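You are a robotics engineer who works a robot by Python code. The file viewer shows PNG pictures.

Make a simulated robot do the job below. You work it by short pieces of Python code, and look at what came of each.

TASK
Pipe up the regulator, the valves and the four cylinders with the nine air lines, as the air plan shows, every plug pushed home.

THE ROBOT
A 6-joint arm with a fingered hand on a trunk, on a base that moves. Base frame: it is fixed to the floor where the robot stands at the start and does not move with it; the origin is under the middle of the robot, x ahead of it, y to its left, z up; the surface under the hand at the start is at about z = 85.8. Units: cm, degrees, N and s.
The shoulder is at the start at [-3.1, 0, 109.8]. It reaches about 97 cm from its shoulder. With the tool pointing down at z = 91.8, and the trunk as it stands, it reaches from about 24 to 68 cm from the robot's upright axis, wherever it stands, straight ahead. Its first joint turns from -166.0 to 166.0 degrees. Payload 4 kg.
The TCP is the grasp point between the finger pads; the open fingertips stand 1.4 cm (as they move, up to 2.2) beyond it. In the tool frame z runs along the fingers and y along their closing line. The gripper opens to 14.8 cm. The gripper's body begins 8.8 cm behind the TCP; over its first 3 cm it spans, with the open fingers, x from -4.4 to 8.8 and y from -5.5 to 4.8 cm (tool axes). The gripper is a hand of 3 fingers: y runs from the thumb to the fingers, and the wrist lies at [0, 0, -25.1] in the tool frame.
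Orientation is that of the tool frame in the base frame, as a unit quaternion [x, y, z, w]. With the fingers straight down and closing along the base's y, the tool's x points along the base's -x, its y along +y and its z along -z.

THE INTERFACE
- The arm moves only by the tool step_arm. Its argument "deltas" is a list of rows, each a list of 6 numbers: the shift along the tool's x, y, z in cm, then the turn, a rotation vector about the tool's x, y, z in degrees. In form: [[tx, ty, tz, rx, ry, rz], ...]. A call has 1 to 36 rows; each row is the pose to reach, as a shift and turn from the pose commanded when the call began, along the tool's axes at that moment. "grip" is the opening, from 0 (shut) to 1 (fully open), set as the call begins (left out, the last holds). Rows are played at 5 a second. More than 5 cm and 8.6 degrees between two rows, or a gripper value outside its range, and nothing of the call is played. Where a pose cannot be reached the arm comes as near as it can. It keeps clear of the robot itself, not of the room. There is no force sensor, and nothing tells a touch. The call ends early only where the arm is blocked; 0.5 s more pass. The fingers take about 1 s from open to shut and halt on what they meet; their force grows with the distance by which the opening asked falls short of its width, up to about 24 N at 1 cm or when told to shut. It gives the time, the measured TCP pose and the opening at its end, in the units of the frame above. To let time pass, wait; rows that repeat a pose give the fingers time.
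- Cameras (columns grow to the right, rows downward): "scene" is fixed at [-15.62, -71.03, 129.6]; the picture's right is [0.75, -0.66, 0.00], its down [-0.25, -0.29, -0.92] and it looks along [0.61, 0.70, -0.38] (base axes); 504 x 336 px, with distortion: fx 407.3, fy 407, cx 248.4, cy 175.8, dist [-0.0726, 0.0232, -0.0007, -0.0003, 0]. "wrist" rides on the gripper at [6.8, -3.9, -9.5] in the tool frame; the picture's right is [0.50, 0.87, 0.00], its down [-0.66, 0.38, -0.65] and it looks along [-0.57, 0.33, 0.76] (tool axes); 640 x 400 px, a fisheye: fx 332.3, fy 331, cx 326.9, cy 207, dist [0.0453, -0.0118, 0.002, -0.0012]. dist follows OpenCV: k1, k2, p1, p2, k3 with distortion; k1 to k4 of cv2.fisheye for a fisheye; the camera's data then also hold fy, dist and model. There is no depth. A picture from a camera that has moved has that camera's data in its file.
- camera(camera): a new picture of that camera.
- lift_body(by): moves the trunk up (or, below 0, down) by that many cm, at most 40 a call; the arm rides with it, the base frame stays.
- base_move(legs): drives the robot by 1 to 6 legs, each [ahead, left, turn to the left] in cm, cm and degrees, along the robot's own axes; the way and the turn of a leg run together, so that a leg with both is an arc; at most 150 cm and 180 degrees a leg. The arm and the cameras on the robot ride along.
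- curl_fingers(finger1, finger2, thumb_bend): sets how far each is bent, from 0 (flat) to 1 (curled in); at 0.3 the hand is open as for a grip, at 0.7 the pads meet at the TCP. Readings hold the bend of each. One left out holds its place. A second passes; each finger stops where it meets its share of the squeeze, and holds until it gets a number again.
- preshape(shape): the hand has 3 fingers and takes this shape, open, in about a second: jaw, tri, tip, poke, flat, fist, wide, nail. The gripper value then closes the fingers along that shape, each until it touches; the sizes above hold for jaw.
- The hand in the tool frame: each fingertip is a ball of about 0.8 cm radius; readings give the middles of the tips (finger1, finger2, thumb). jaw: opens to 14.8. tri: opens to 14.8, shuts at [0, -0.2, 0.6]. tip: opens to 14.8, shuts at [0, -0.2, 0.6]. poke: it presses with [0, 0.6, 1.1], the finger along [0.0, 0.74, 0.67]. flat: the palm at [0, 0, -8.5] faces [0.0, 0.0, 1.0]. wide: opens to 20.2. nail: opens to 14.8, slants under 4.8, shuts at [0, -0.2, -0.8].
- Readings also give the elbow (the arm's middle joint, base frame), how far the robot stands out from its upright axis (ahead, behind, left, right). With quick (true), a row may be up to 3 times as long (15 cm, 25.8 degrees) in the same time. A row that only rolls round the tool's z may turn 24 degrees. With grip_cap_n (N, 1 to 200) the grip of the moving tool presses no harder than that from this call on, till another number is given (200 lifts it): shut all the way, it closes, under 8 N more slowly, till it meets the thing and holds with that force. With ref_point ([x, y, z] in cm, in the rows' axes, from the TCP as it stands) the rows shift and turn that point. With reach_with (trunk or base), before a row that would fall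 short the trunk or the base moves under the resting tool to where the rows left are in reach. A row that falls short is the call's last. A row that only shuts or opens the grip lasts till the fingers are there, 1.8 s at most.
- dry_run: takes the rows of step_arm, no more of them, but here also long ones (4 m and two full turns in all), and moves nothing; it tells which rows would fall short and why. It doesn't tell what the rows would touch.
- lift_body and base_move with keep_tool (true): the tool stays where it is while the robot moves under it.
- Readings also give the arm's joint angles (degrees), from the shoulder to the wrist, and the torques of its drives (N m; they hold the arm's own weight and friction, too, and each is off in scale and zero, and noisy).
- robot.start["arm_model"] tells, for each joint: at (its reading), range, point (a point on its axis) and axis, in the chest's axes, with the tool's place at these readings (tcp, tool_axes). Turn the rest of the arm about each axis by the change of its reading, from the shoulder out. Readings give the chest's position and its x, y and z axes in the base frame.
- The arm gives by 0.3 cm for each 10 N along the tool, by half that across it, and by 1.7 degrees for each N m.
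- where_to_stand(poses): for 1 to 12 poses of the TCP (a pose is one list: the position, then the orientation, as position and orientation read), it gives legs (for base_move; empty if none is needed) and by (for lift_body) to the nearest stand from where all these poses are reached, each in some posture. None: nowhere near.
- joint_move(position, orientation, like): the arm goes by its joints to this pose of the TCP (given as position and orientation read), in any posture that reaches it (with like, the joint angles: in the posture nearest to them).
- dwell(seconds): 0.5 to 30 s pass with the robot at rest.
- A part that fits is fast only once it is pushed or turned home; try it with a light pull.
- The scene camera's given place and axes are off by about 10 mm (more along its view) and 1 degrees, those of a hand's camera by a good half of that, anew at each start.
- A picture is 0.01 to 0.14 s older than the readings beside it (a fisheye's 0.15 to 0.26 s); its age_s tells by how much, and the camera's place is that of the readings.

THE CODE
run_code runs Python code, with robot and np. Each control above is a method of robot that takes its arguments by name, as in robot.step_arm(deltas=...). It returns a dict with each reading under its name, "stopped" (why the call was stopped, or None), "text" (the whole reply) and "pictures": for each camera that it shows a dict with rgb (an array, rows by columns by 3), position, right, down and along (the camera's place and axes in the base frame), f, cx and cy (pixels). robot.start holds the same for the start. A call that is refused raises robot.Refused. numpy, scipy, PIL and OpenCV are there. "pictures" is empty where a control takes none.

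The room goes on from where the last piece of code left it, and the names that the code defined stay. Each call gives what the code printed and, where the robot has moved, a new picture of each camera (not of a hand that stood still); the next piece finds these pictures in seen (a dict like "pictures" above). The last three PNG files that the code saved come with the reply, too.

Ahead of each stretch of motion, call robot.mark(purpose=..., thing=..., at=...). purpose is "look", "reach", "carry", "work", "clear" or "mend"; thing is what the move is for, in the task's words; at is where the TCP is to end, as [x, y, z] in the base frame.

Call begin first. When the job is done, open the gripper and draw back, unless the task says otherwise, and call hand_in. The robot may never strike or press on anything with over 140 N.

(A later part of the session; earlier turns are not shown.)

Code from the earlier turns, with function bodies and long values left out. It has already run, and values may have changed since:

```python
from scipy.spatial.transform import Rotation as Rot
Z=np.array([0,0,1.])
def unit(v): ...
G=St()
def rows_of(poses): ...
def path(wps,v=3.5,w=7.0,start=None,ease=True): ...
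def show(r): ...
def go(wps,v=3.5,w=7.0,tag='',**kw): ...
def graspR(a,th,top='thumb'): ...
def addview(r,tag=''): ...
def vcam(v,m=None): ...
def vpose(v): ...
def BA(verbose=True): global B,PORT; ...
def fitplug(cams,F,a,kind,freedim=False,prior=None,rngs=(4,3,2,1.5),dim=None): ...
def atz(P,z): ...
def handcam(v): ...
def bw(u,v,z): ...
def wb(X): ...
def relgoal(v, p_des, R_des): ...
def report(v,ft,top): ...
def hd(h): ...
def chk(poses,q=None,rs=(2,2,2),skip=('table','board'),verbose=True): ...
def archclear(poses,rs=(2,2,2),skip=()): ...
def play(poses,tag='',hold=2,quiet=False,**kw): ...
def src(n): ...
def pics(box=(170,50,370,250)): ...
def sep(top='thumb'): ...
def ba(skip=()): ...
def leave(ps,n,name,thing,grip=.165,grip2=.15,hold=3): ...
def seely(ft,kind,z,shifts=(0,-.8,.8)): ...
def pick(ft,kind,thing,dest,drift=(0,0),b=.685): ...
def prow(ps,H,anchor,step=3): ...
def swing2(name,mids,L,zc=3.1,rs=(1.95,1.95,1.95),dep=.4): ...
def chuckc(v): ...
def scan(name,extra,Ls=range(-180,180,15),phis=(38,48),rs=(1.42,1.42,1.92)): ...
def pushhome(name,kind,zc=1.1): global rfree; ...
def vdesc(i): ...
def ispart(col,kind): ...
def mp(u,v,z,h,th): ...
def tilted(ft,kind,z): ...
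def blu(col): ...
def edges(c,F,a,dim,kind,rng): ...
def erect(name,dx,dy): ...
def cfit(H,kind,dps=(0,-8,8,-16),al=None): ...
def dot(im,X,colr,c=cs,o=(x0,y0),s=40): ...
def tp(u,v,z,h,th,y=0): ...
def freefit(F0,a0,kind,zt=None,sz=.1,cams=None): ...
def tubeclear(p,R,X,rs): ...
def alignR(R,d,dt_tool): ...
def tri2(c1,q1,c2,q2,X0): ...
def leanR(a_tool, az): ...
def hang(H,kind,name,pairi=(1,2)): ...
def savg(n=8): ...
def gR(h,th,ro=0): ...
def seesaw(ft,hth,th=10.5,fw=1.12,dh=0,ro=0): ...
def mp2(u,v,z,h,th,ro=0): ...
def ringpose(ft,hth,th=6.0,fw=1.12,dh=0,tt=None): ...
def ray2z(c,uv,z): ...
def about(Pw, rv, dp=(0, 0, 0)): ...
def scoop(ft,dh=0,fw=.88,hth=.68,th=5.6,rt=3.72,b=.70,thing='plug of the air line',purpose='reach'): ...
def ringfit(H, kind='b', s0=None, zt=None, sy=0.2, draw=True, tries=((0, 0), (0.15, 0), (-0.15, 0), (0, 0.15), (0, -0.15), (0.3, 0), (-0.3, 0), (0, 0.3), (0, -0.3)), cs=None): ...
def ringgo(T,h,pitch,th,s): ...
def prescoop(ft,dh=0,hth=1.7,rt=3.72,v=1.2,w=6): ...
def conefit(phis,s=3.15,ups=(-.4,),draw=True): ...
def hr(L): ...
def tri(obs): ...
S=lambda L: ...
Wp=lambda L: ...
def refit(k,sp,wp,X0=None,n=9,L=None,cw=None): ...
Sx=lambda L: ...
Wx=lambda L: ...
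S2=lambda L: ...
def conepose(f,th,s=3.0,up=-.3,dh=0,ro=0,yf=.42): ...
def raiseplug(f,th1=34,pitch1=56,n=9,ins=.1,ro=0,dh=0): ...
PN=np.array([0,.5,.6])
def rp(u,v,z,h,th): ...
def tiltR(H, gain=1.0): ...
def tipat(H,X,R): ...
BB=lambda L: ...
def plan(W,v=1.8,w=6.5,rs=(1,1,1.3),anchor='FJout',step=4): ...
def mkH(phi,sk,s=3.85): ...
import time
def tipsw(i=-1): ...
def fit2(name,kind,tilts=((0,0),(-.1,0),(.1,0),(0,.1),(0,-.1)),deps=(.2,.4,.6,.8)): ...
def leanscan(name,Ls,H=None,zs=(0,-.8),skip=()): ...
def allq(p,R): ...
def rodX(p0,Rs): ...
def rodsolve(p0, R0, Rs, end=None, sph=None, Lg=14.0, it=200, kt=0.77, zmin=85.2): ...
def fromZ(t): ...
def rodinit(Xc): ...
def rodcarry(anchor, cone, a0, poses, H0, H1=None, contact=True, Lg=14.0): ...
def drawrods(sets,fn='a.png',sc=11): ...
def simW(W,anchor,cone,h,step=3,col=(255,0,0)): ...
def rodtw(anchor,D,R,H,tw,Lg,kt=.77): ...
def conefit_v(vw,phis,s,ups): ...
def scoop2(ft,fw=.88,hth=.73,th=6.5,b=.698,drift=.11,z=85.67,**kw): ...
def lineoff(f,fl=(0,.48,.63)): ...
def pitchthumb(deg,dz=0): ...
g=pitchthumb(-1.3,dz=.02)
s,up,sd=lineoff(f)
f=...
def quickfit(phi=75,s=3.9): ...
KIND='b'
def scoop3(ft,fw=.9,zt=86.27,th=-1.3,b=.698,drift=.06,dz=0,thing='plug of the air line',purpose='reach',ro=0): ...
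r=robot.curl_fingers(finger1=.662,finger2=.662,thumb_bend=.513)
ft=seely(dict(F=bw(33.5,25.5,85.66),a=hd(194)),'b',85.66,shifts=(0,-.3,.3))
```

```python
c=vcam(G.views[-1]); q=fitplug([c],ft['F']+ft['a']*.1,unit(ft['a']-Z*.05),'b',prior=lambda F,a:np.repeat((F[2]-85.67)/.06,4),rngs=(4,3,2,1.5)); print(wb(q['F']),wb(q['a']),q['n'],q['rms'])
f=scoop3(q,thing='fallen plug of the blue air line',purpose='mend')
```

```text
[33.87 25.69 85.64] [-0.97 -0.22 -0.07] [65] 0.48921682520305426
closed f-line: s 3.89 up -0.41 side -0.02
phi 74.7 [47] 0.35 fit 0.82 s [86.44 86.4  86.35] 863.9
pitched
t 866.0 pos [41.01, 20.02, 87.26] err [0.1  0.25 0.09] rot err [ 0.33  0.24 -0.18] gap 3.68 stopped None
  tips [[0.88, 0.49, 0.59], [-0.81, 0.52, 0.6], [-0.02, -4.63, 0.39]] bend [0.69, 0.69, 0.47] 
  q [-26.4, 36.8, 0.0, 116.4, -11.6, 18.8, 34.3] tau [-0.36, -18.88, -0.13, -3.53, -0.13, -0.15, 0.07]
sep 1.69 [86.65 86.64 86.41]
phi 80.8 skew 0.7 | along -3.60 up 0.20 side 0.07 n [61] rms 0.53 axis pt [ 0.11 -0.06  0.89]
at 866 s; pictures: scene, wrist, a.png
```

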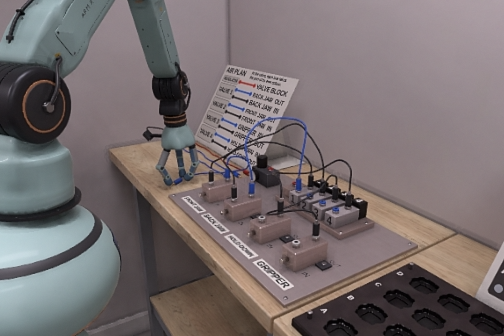

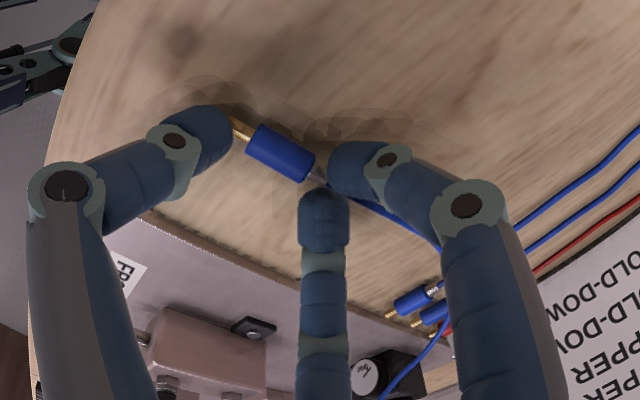

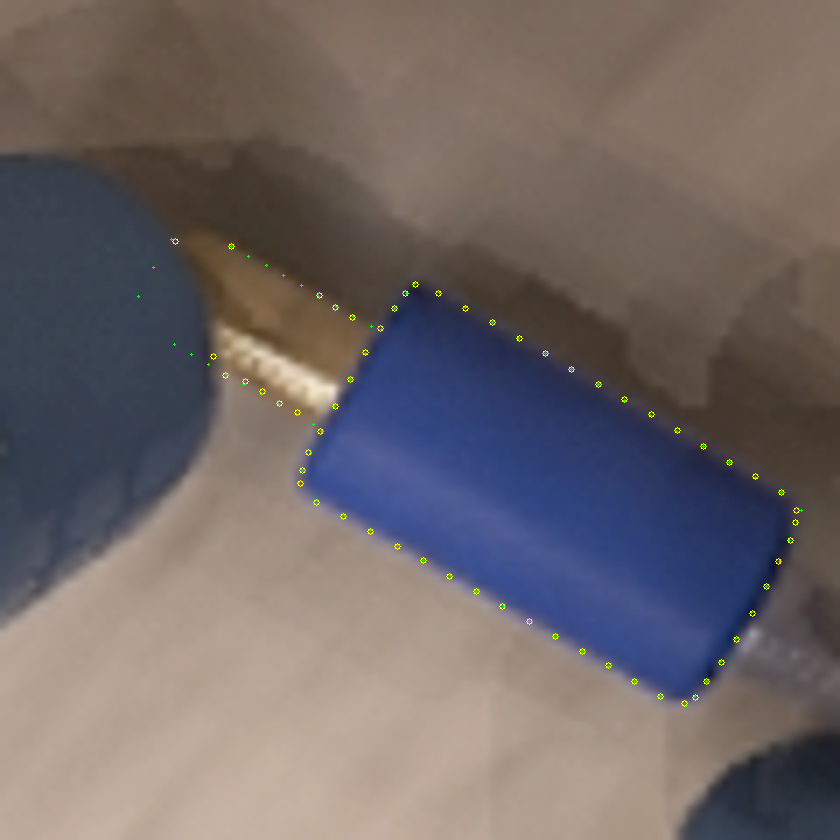

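```python
def scoop4(ft,fw=.88,zt=86.27,th=-4.2,b=.698,drift=.06,dz=0,thing='plug of the air line',purpose='reach',ro=0):
    vw=G.views[-1]; F=np.array(ft['F']); F=F-unit(atz(F,0))*drift; a=unit(atz(ft['a'],0)); t=np.array(vw['tips'][2]); t[0]=0
    R=Rot.from_rotvec(a*np.radians(ro))*graspR(a,th)
    pA=relgoal(vw,atz(F+a*fw,87.0+dz)-R.apply(t),R); pB=relgoal(vw,atz(F+a*fw,zt+dz)-R.apply(t),R)
    robot.mark(purpose=purpose,thing=thing,at=pB[0].tolist())
    r1=robot.step_arm(deltas=rows_of(path([pA],v=.6,w=4,ease=False)+[pA,((pA[0]+pB[0])/2,pB[1]),pB])); r=robot.curl_fingers(finger1=b,finger2=b)
    G.p,G.R=pB[0].copy(),pB[1]; G.r=r; addview(r,'scoop'); show(r); print('sep',sep(),np.round(tipsw()[:,2],2))
    return conefit((72,80),3.65,(-.1,))
def seefree(ft,z=85.67,kind=None,shifts=(0,-.3,.3)):
    kind=kind or KIND; f=seely(ft,kind,z,shifts=shifts); c=vcam(G.views[-1])
    q=fitplug([c],f['F'],unit(f['a']-Z*.02),kind,prior=lambda F,a:np.repeat((F[2]-z)/.06,4),rngs=(3,2,1.5)); print('free',wb(q['F']),wb(q['a']),q['n'],'%.2f'%q['rms']); return q
r=robot.curl_fingers(finger1=.662,finger2=.662,thumb_bend=.513)
go([(G.p+Z*.6+hd(12)*.45,G.R)],v=.8,tag='hover',hold=2,quiet=True); print(G.views[-1]['tips'])
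q=seefree(dict(F=bw(34.3,25.8,85.66),a=hd(192))); print([np.round(wb(t),2) for t in tipsw()])
```

```text
[[ 1.38  0.81  0.62]
 [-1.35  0.79  0.59]
 [ 0.01 -4.3   0.65]]
lying [34.57 26.22 85.61] heading -170.9 phi 94.7 skew 3.3 | along -3.71 up 1.62 side 0.03 n [62] rms 0.53
free [34.6  26.25 85.64] [-0.99 -0.11  0.08] [64] 0.63
[array([37.95, 28.12, 87.23]), array([38.52, 25.45, 87.25]), array([33.27, 25.68, 86.77])]
at 868 s; pictures: scene, wrist, a.png
```

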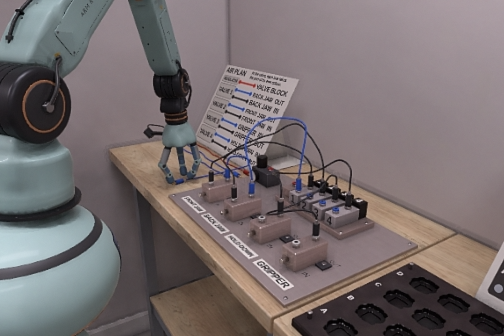

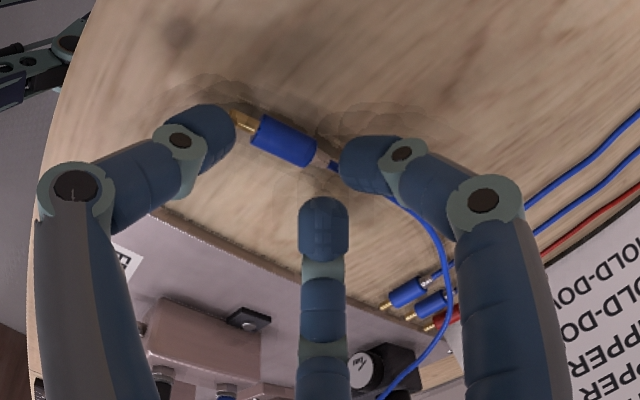

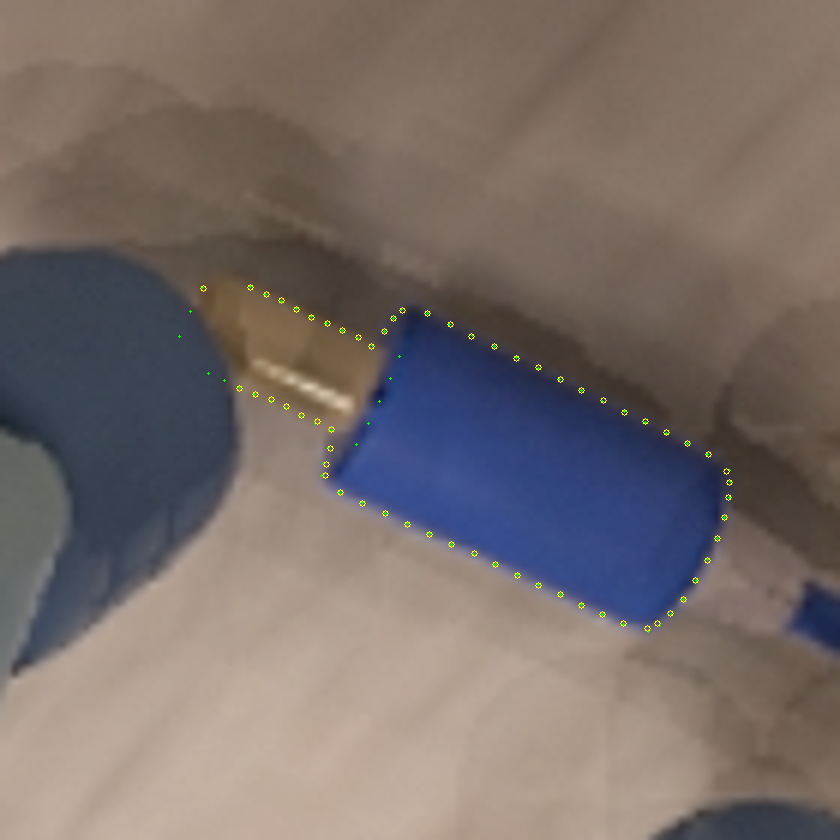

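```python
ft=dict(F=bw(34.56,26.22,85.65),a=hd(189))
f=scoop4(ft,thing='fallen plug of the blue air line',purpose='mend')
```

```text
t 870.6 pos [41.77, 19.99, 87.46] err [-0.03  0.15  0.24] rot err [-0.24  0.08 -0.13] gap 3.39 stopped None
  tips [[0.94, 0.53, 0.57], [-0.88, 0.55, 0.58], [0.01, -4.31, 0.71]] bend [0.69, 0.69, 0.52] 
  q [-26.3, 37.6, 0.0, 114.1, -11.8, 21.3, 37.5] tau [-0.47, -19.1, -0.15, -3.62, 0.07, -0.08, 0.02]
sep 1.82 [86.79 86.8  86.3 ]
phi 81.5 skew 0.2 | along -3.93 up 0.23 side 0.09 n [51] rms 0.40 axis pt [ 0.12 -0.34  0.94]
at 871 s; pictures: scene, wrist, a.png
```

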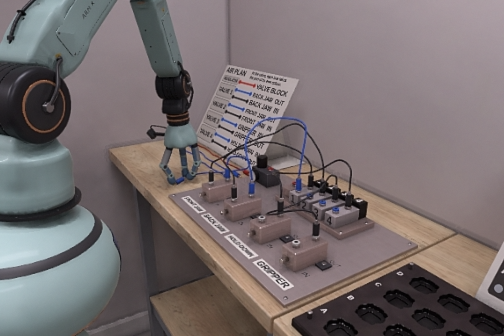

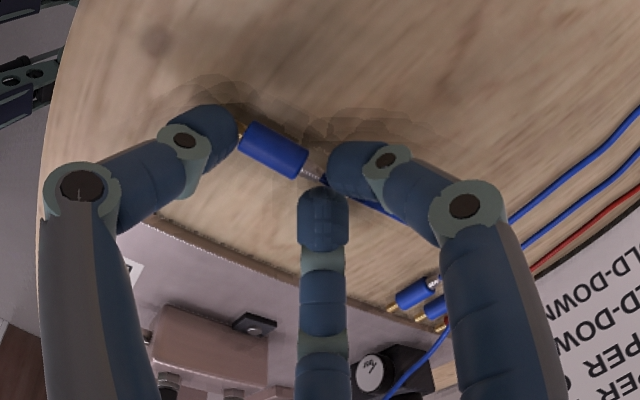

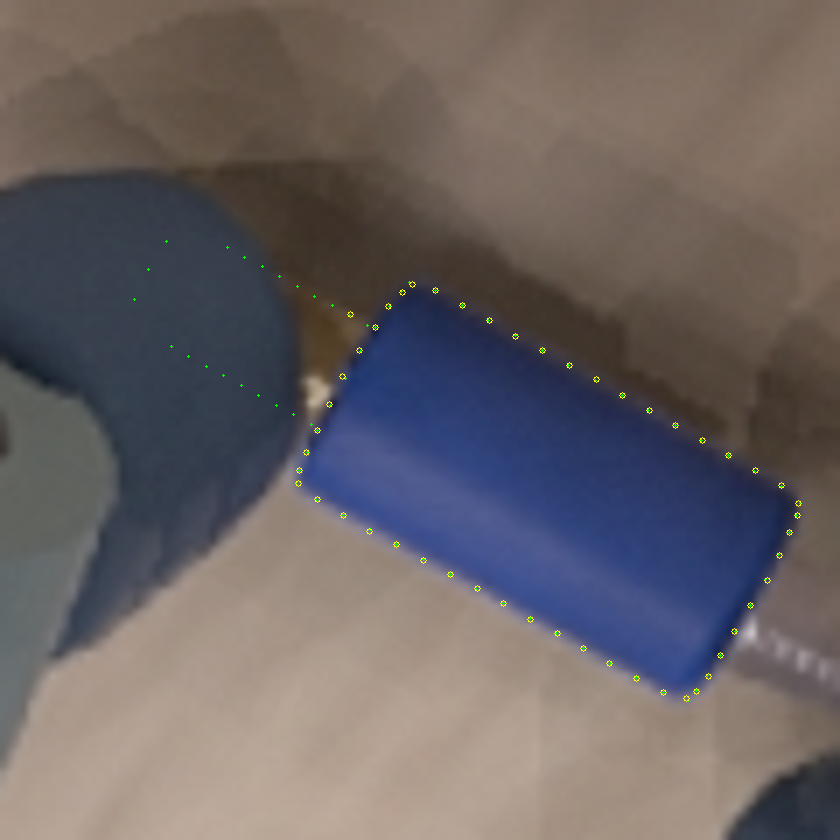

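```python
def repinch(deg,dz=0,b=.698):
    g=pitchthumb(deg,dz); robot.curl_fingers(finger1=.675,finger2=.675); robot.step_arm(deltas=rows_of([g])); G.p,G.R=g
    r=robot.curl_fingers(finger1=b,finger2=b); G.r=r; addview(r,'scoop'); show(r); print('sep',sep(),np.round(tipsw()[:,2],2)); return conefit((72,80),3.75,(-.1,))
f=repinch(3.3,dz=-.02)
```

```text
t 873.8 pos [41.82, 19.9, 87.08] err [-0.04  0.06  0.12] rot err [ 0.07  0.02 -0.04] gap 3.47 stopped None
  tips [[0.87, 0.5, 0.6], [-1.01, 0.51, 0.69], [0.01, -4.32, 0.53]] bend [0.69, 0.68, 0.5] 
  q [-25.3, 38.8, 0.0, 111.4, -5.8, 25.1, 31.0] tau [-0.65, -19.8, -0.03, -3.89, -0.06, -0.08, 0.05]
sep 1.88 [86.43 86.35 86.41]
phi 79.7 skew 2.6 | along -3.69 up -0.03 side 0.10 n [57] rms 0.41 axis pt [ 0.06 -0.18  0.74]
at 874 s; pictures: scene, wrist, a.png
```

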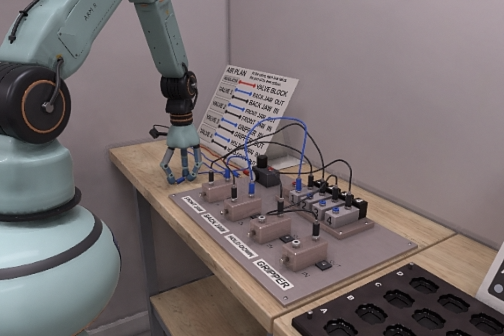

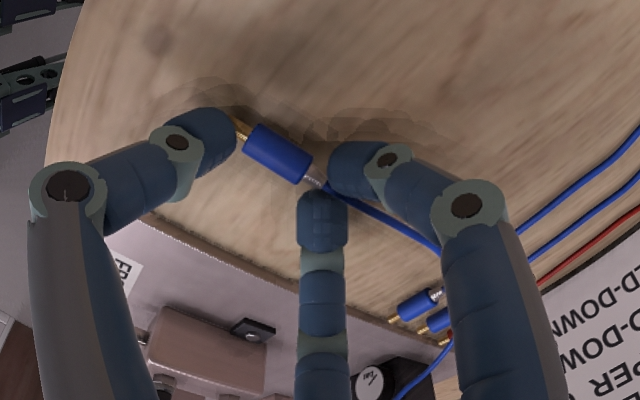

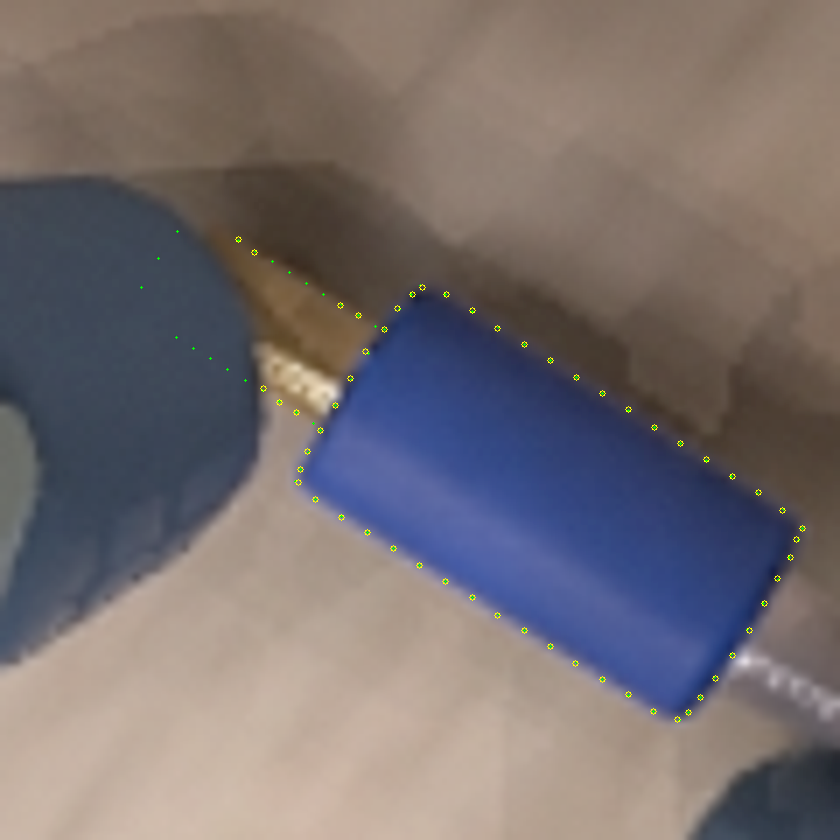

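```python
robot.mark(purpose='carry',thing='blue air line to valve 2',at=(PORT['v2b']+Z*5.5).tolist())
go([(G.p+Z*4.5+bw(.6,0,0),G.R)],v=1.3,tag='lift',hold=0,quiet=True); print(sep()); f=conefit((60,75,90),3.7,(-.05,),draw=False)
r=robot.curl_fingers(thumb_bend=.635); G.r=r; addview(r,'rest'); f=conefit((55,65),3.7,(-.05,),draw=False)
r=robot.curl_fingers(thumb_bend=.668); G.r=r; addview(G.r,'rest'); show(G.r); print(sep()); f=conefit((40,50),3.7,(-.05,))
```

```text
1.88
phi 77.2 skew 2.7 | along -3.69 up -0.06 side 0.09 n [58] rms 0.42 axis pt [ 0.05 -0.18  0.73]
phi 56.7 skew 1.4 | along -3.77 up 0.01 side 0.04 n [44] rms 0.36 axis pt [-0.01 -0.13  1.07]
t 877.2 pos [42.32, 19.93, 91.58] err [-0.13  0.19  0.12] rot err [ 0.07  0.02 -0.04] gap 0.78 stopped None
  tips [[0.87, 0.5, 0.6], [-1.01, 0.51, 0.69], [-0.04, -1.54, 0.65]] bend [0.68, 0.68, 0.66] 
  q [-25.1, 33.6, 0.0, 110.8, -4.8, 30.9, 29.7] tau [-0.13, -18.93, -0.09, -4.53, -0.04, -0.03, 0.04]
1.88
phi 50.8 skew 0.6 | along -3.79 up 0.01 side 0.08 n [43] rms 0.38 axis pt [ 0.01 -0.09  1.15]
at 877 s; pictures: scene, wrist, a.png
```

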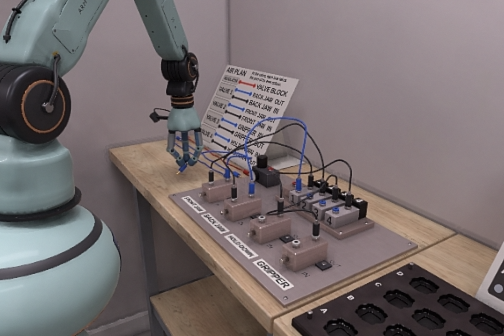

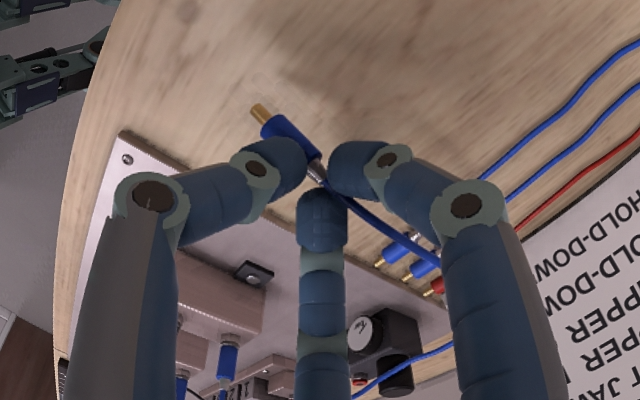

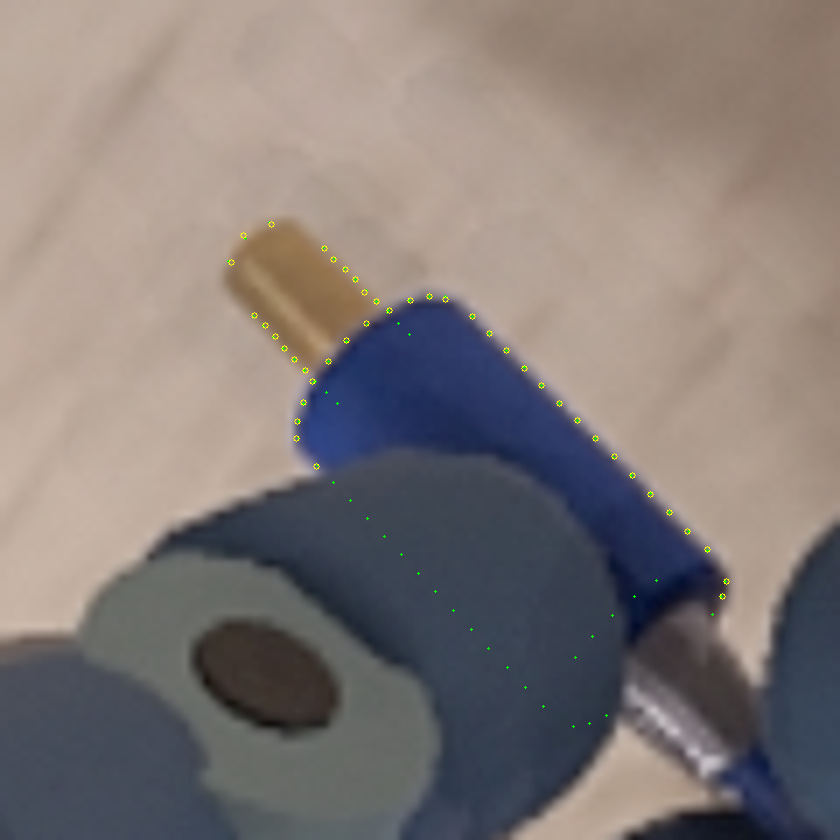

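```python
r=robot.curl_fingers(finger1=.704,finger2=.705); G.r=r; addview(G.r,'tight'); show(G.r); print(sep()); f=conefit((40,50),3.7,(-.05,))
```

```text
t 878.3 pos [42.32, 19.93, 91.58] err [-0.13  0.19  0.12] rot err [ 0.07  0.02 -0.04] gap 0.74 stopped None
  tips [[0.9, 0.44, 0.69], [-0.84, 0.46, 0.7], [-0.04, -1.54, 0.65]] bend [0.69, 0.68, 0.66] 
  q [-25.1, 33.6, 0.0, 110.8, -4.8, 30.9, 29.7] tau [-0.17, -18.79, 0.03, -4.63, -0.04, -0.04, 0.02]
1.74
phi 49.0 skew 0.4 | along -3.76 up -0.08 side 0.01 n [42] rms 0.37 axis pt [ 0.05 -0.18  1.13]
at 878 s; pictures: scene, wrist, a.png
```

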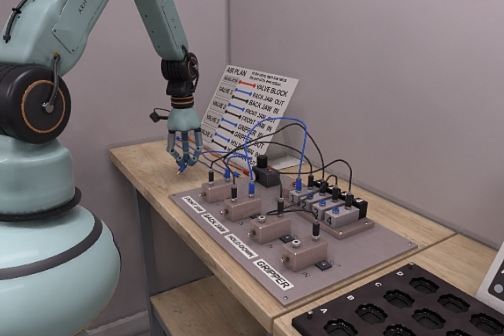

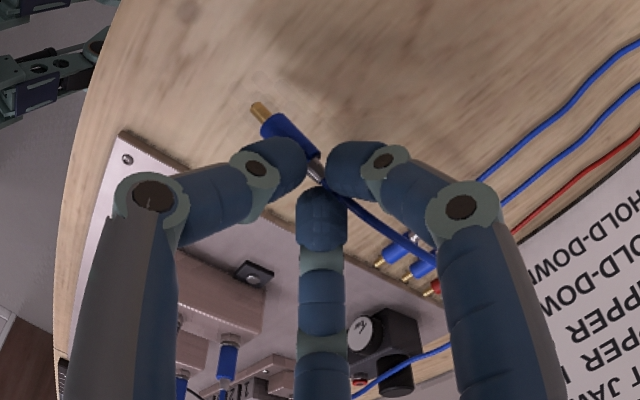

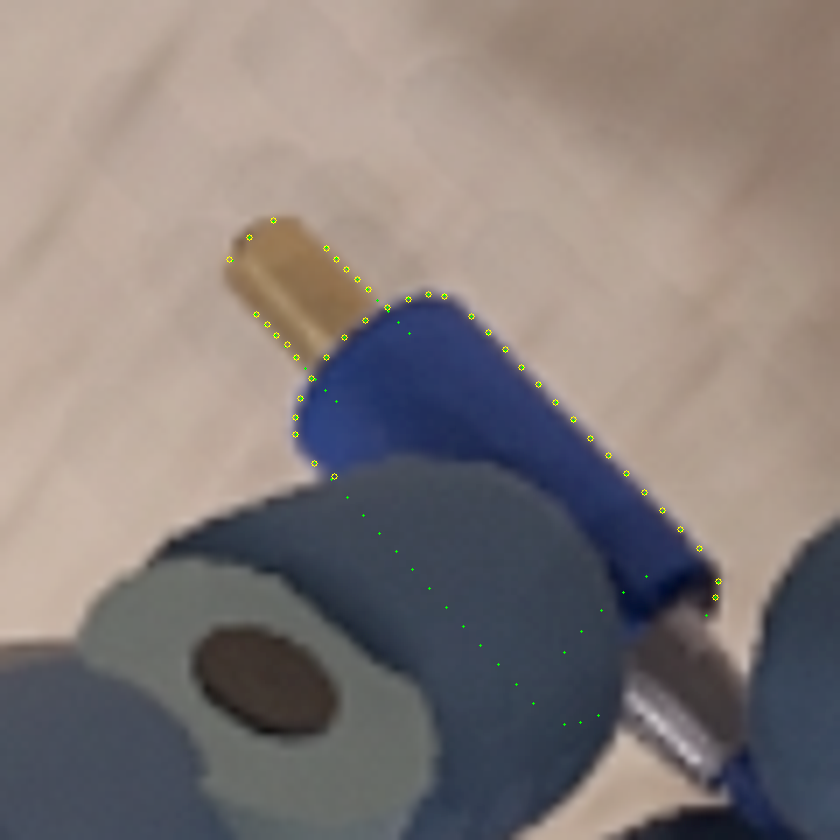

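```python
Hc=dict(F=f['F'],a=f['a'])
ps=plan([(38.5,25,99,192,2),(38.5,19,110,205,0)],v=1.8,w=6)
play(ps,tag='carry',hold=0); print(sep()); f=conefit((40,50),3.7,(-.05,)); pics((150,0,370,220))
```

```text
max row 1.8 cm 1.9 deg
rows 13 end q [-17.  10.   0. 111.  -1.  56.   2.] min margin [139.  86.  99.  36. 160.  59. 144.] min q6 32 max step 3 err 0.01 clear ((10.06, 'f2.1', 'FJfoot'), 0)
[(10.7, 'f2.0', 'K2', 4), (11.6, 'f2.0', 'K1', 3), (13.9, 'f2.1', 'B1', 12)]
0 tip [35.2 25.9 88.5] head -171 pitch -42 | anchor dist 16.4 az 105 plug (15.9, 'K2') (11.3, 'f2.0', 'K2')
4 tip [34.6 24.4 95.5] head -169 pitch -39 | anchor dist 15.5 az 108 plug (14.1, 'K2') (10.7, 'f2.0', 'K2')
8 tip [ 34.7  21.2 101.8] head -162 pitch -40 | anchor dist 16.3 az 113 plug (12.6, 'K2') (10.9, 'f2.1', 'K2')
12 tip [ 35.   17.4 106.7] head -156 pitch -41 | anchor dist 18.1 az 120 plug (12.0, 'K2') (11.8, 'f2.1', 'K2')
t 881.3 pos [40.66, 12.34, 110.99] err [0.02 0.13 0.39] rot err [ 0.05  0.25 -0.17] gap 0.74 stopped None
  tips [[0.9, 0.44, 0.69], [-0.92, 0.52, 0.69], [-0.04, -1.54, 0.65]] bend [0.69, 0.68, 0.66] 
  q [-17.2, 9.6, 0.0, 110.2, -1.3, 56.4, 2.5] tau [0.05, -12.94, -0.06, -6.82, -0.11, 0.05, 0.08]
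1.82
phi 46.8 skew 8.6 | along -3.78 up -0.10 side 0.01 n [47] rms 0.68 axis pt [ 0.12 -0.15  1.14]
at 882 s; pictures: scene, wrist, a.png, w.png, s.png
```

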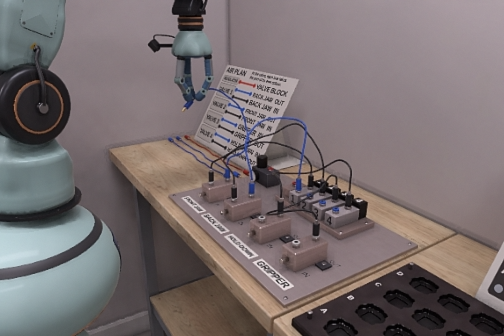

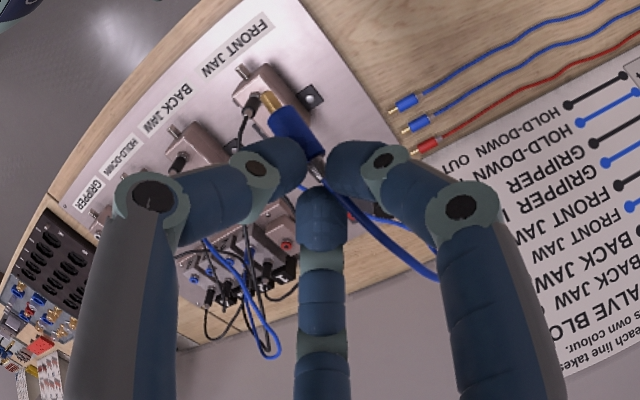

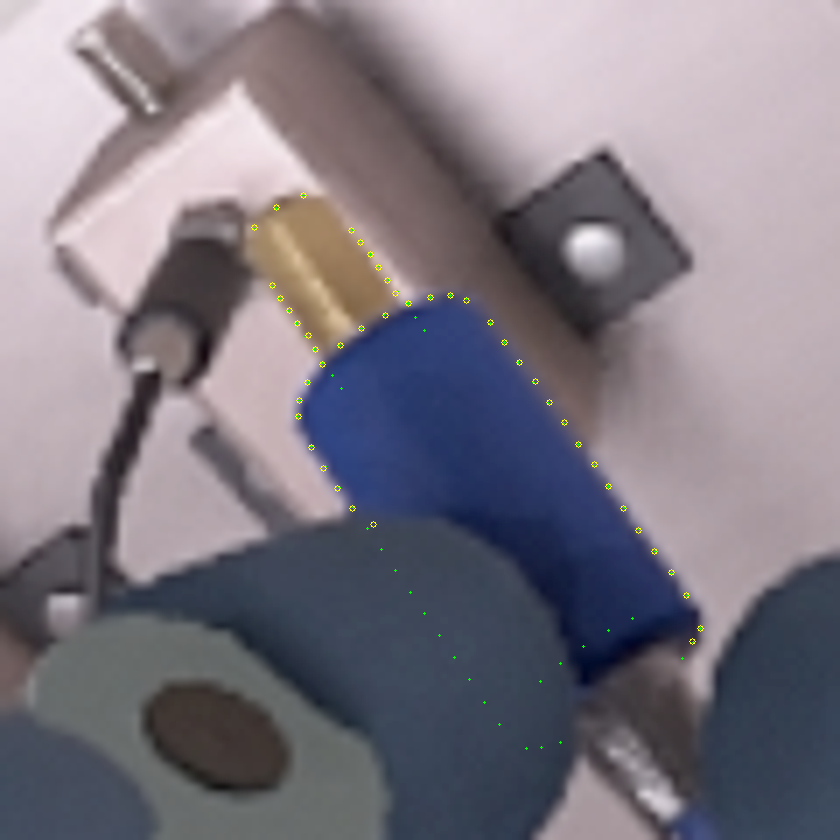

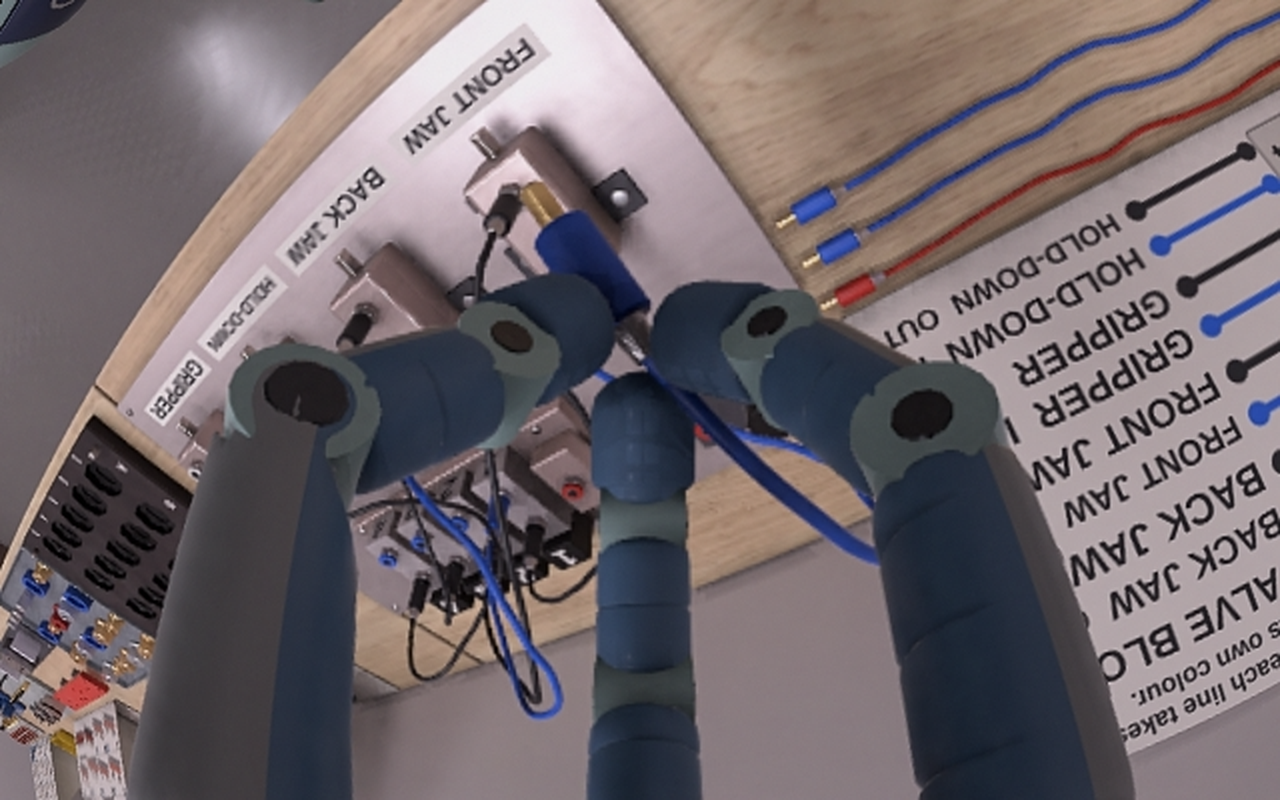

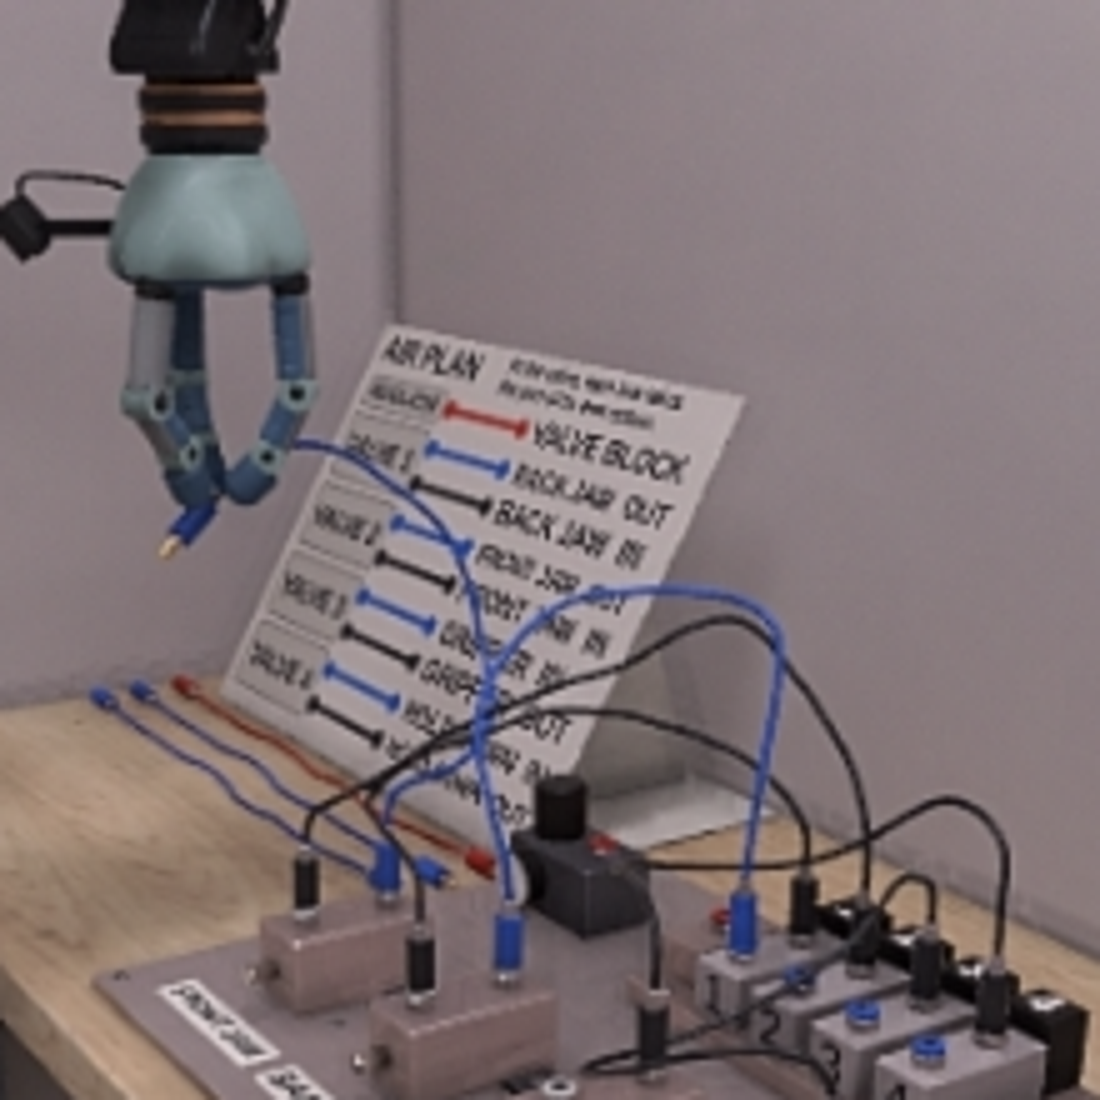

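```python
ps=plan([(41,8,116,220,-3),(47,-2,117,238,-15),(52.5,-7.8,113,253,-35),(53.3,-8.6,103,256,-47)],v=1.7,w=5.5)
play(ps,tag='carry',hold=2); print(sep()); f=conefit((40,50),3.7,(-.05,)); pics((170,20,390,240))
```

```text
max row 1.7 cm 5.1 deg
rows 28 end q [  39.   40.    0.   89.   51.   72. -133.] min margin [125.  78.  99.  36. 113.  43.  39.] min q6 56 max step 7 err 0.02 clear ((7.32, 'th.1', 'P_v3k'), 27)
[(4.0, 'f2.2', 'K2', 27), (4.4, 'th.1', 'K3', 27), (4.7, 'f2.2', 'B1', 27)]
0 tip [ 35.1  16.7 107.3] head -155 pitch -41 | anchor dist 18.3 az 122 plug (11.8, 'K2') (11.8, 'f2.1', 'K2')
4 tip [ 36.6  10.9 110.8] head -147 pitch -43 | anchor dist 20.2 az 151 plug (11.9, 'K2') (12.4, 'f2.1', 'B1')
8 tip [ 38.6   4.6 112.6] head -139 pitch -45 | anchor dist 22.2 az -111 plug (11.7, 'B1') (11.7, 'f2.2', 'B1')
12 tip [ 42.6  -1.2 112.9] head -129 pitch -52 | anchor dist 24.5 az -80 plug (11.6, 'B1') (11.8, 'f2.2', 'B1')
16 tip [ 47.3  -6.  112.2] head -120 pitch -61 | anchor dist 27.3 az -69 plug (11.7, 'K2') (12.4, 'f2.2', 'K2')
20 tip [ 51.9  -9.  108.5] head -110 pitch -75 | anchor dist 28.2 az -63 plug (9.0, 'K2') (10.3, 'f2.2', 'B1')
24 tip [ 53.  -9. 102.] head -110 pitch -84 | anchor dist 25.3 az -62 plug (5.4, 'K2') (6.2, 'f2.2', 'K2')
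27 tip [53.2 -8.8 97.9] head -116 pitch -88 | anchor dist 23.7 az -61 plug (4.3, 'K2') (3.9, 'f2.2', 'K2')
t 887.7 pos [50.92, -17.85, 103.08] err [0.1  0.19 0.04] rot err [-0.13  0.15 -0.18] gap 0.74 stopped None
  tips [[0.75, 0.55, 0.61], [-1.07, 0.44, 0.7], [-0.04, -1.54, 0.65]] bend [0.69, 0.68, 0.66] 
  q [38.3, 40.1, 0.0, 89.8, 50.9, 71.7, -132.9] tau [1.03, -21.92, -0.11, -5.43, 0.43, 0.36, 0.09]
1.83
phi 53.9 skew 4.2 | along -4.05 up 0.58 side 0.03 n [25] rms 0.46 axis pt [-0.05 -0.01  1.74]
at 888 s; pictures: scene, wrist, a.png, w.png, s.png
```

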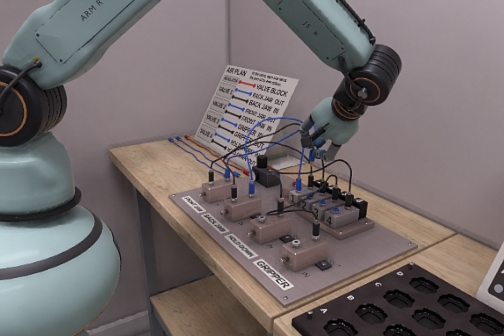

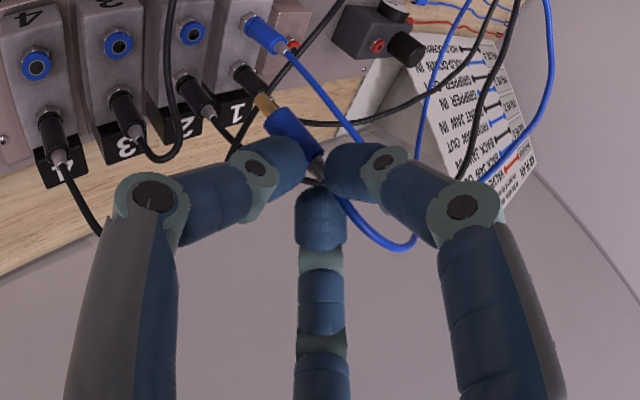

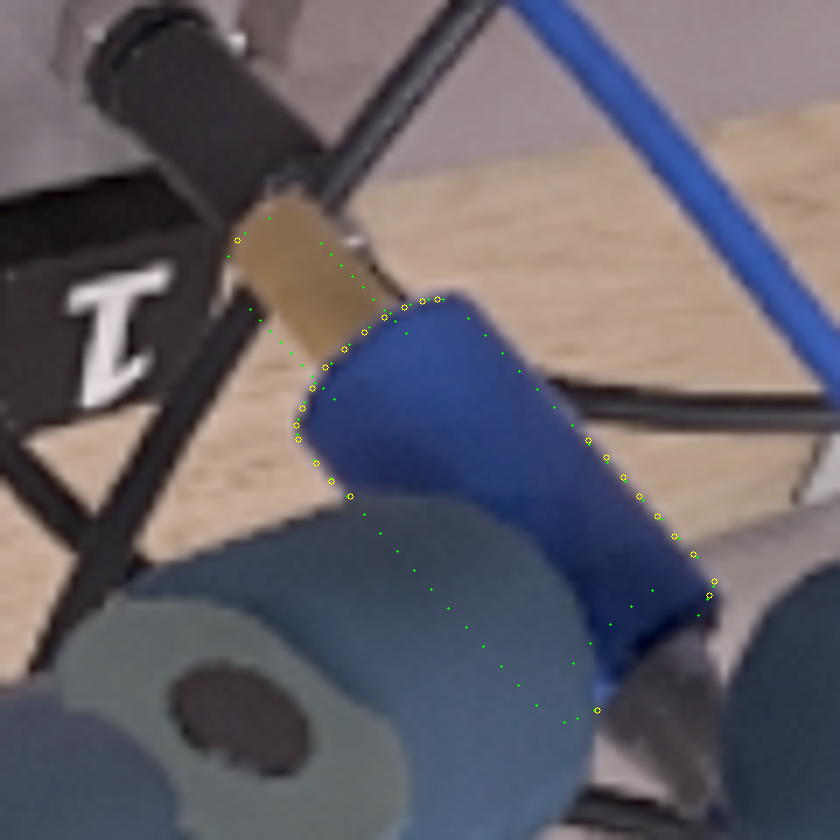

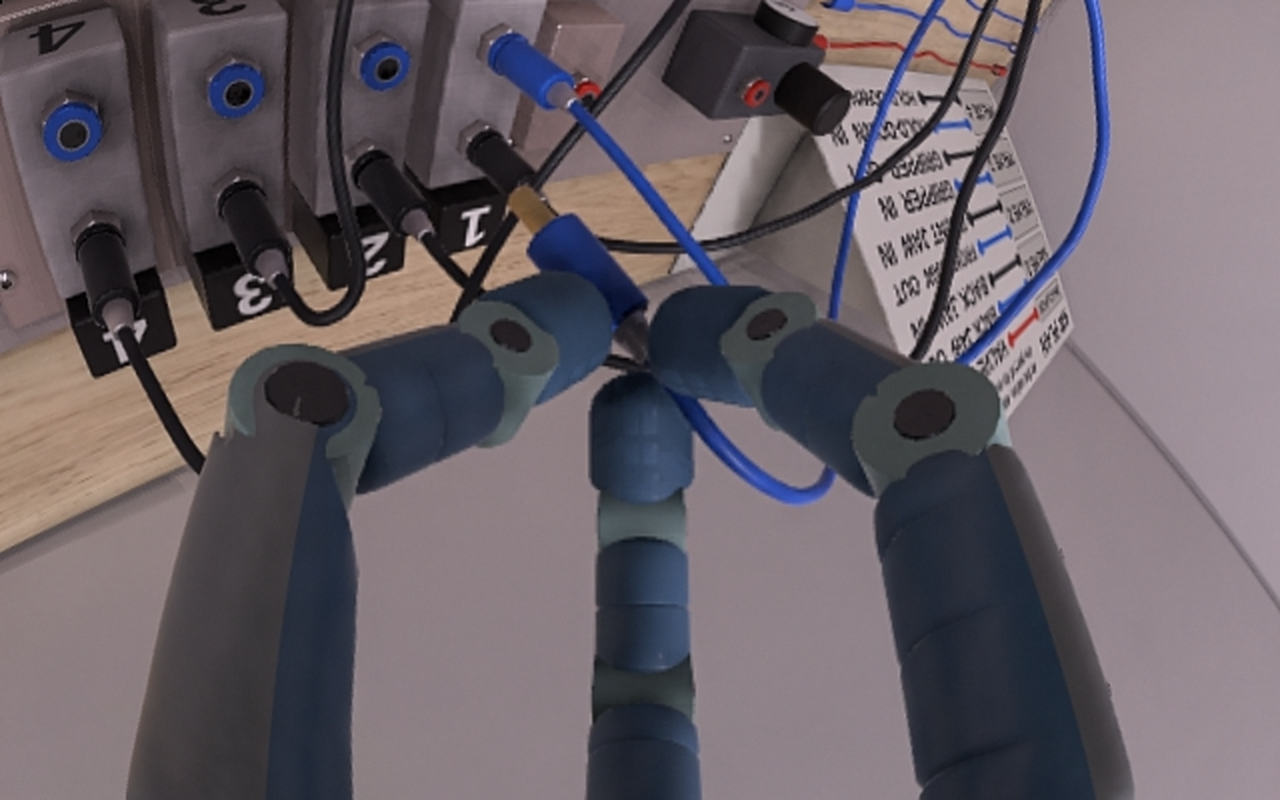

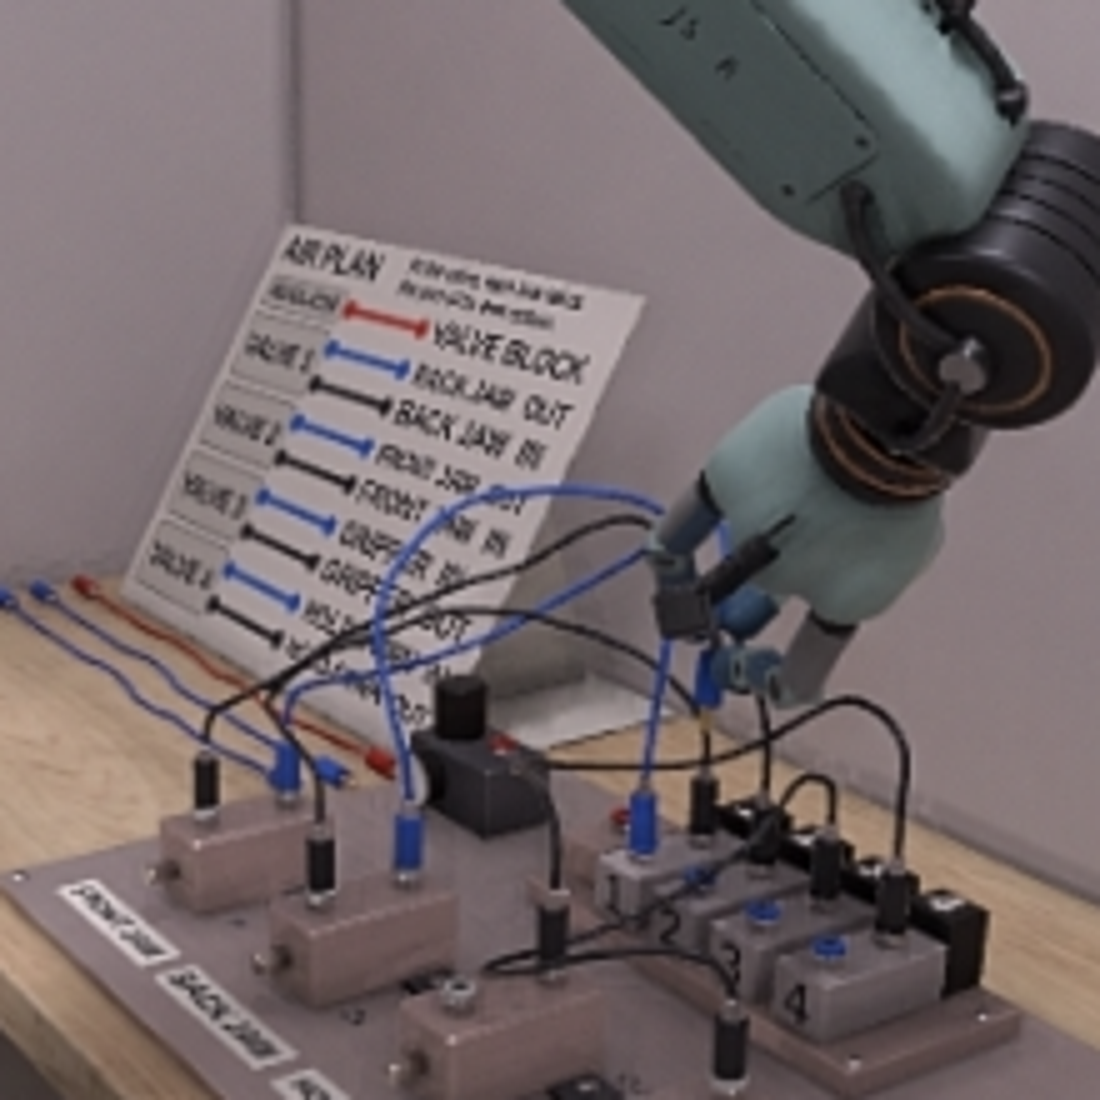

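```python
P=PORT['v2b']; ba(); H=hang(mkH(47,6,3.78),'b','v2b',pairi=(0,1))
R=tiltR(H); g=tipat(H,P+Z*1.5,R); ps=path([g],v=1.0,w=3); chk(ps,rs=(1,1,1.5)); print(archclear(ps,rs=(1,1,1.5))[:3], np.degrees((R*vpose(G.views[-1])[1].inv()).magnitude()))
```

```text
tip-port [-0.64 -0.36  7.12] axis [-0.15 -0.08 -0.99] [44, 31] 0.49 along 3.82 tool [ 0.12 -0.8   0.59]
rows 7 end q [  41.   47.    0.   93.   61.   70. -150.] min margin [123.  71.  99.  54. 103.  43.  22.] min q6 70 max step 3 err 0.01 clear ((3.1, 'th.1', 'P_v3k'), 6)
[(1.2, 'th.2', 'K3', 6), (2.2, 'f2.2', 'K2', 6), (3.5, 'f1.2', 'B1', 6)] 9.584504017120983
at 888 s; pictures: a.png
```

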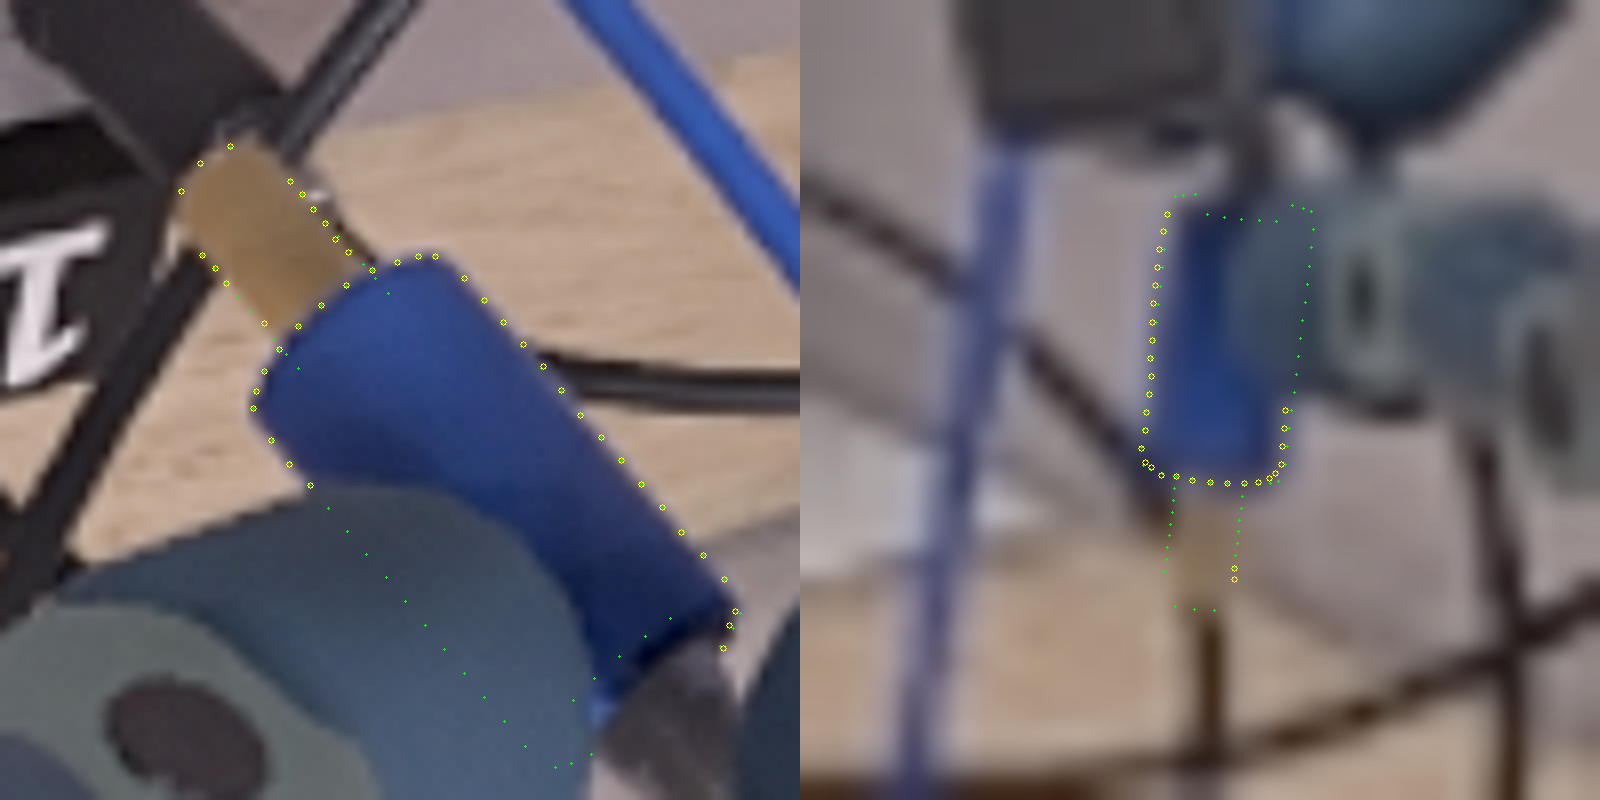

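```python
g=tipat(H,P+Z*.9,R); ps=path([g],v=1.2,w=3)
play(ps,tag='over',hold=2); print(sep()); ba(); H=hang(H,'b','v2b',pairi=(0,1)); print(report(G.views[-1],dict(H,n=0,rms=0),'thumb'))
```

```text
t 889.6 pos [50.63, -17.96, 96.81] err [-0.09  0.12  0.02] rot err [ 0.11 -0.03  0.15] gap 0.74 stopped None
  tips [[0.75, 0.55, 0.61], [-0.9, 0.47, 0.61], [-0.04, -1.54, 0.65]] bend [0.69, 0.68, 0.66] 
  q [40.4, 47.7, 0.0, 93.0, 61.1, 69.6, -151.2] tau [1.25, -21.72, -0.08, -4.5, 0.5, 0.51, -0.01]
1.65
tip-port [-0.1   0.12  0.89] axis [-0.01  0.01 -1.  ] [45, 9] 0.48 along 3.85 tool [ 0.13 -0.79  0.6 ]
phi 52.9 skew 7.6 | along -3.85 up 0.16 side 0.09 n 0 rms 0.00
at 890 s; pictures: scene, wrist, a.png
```

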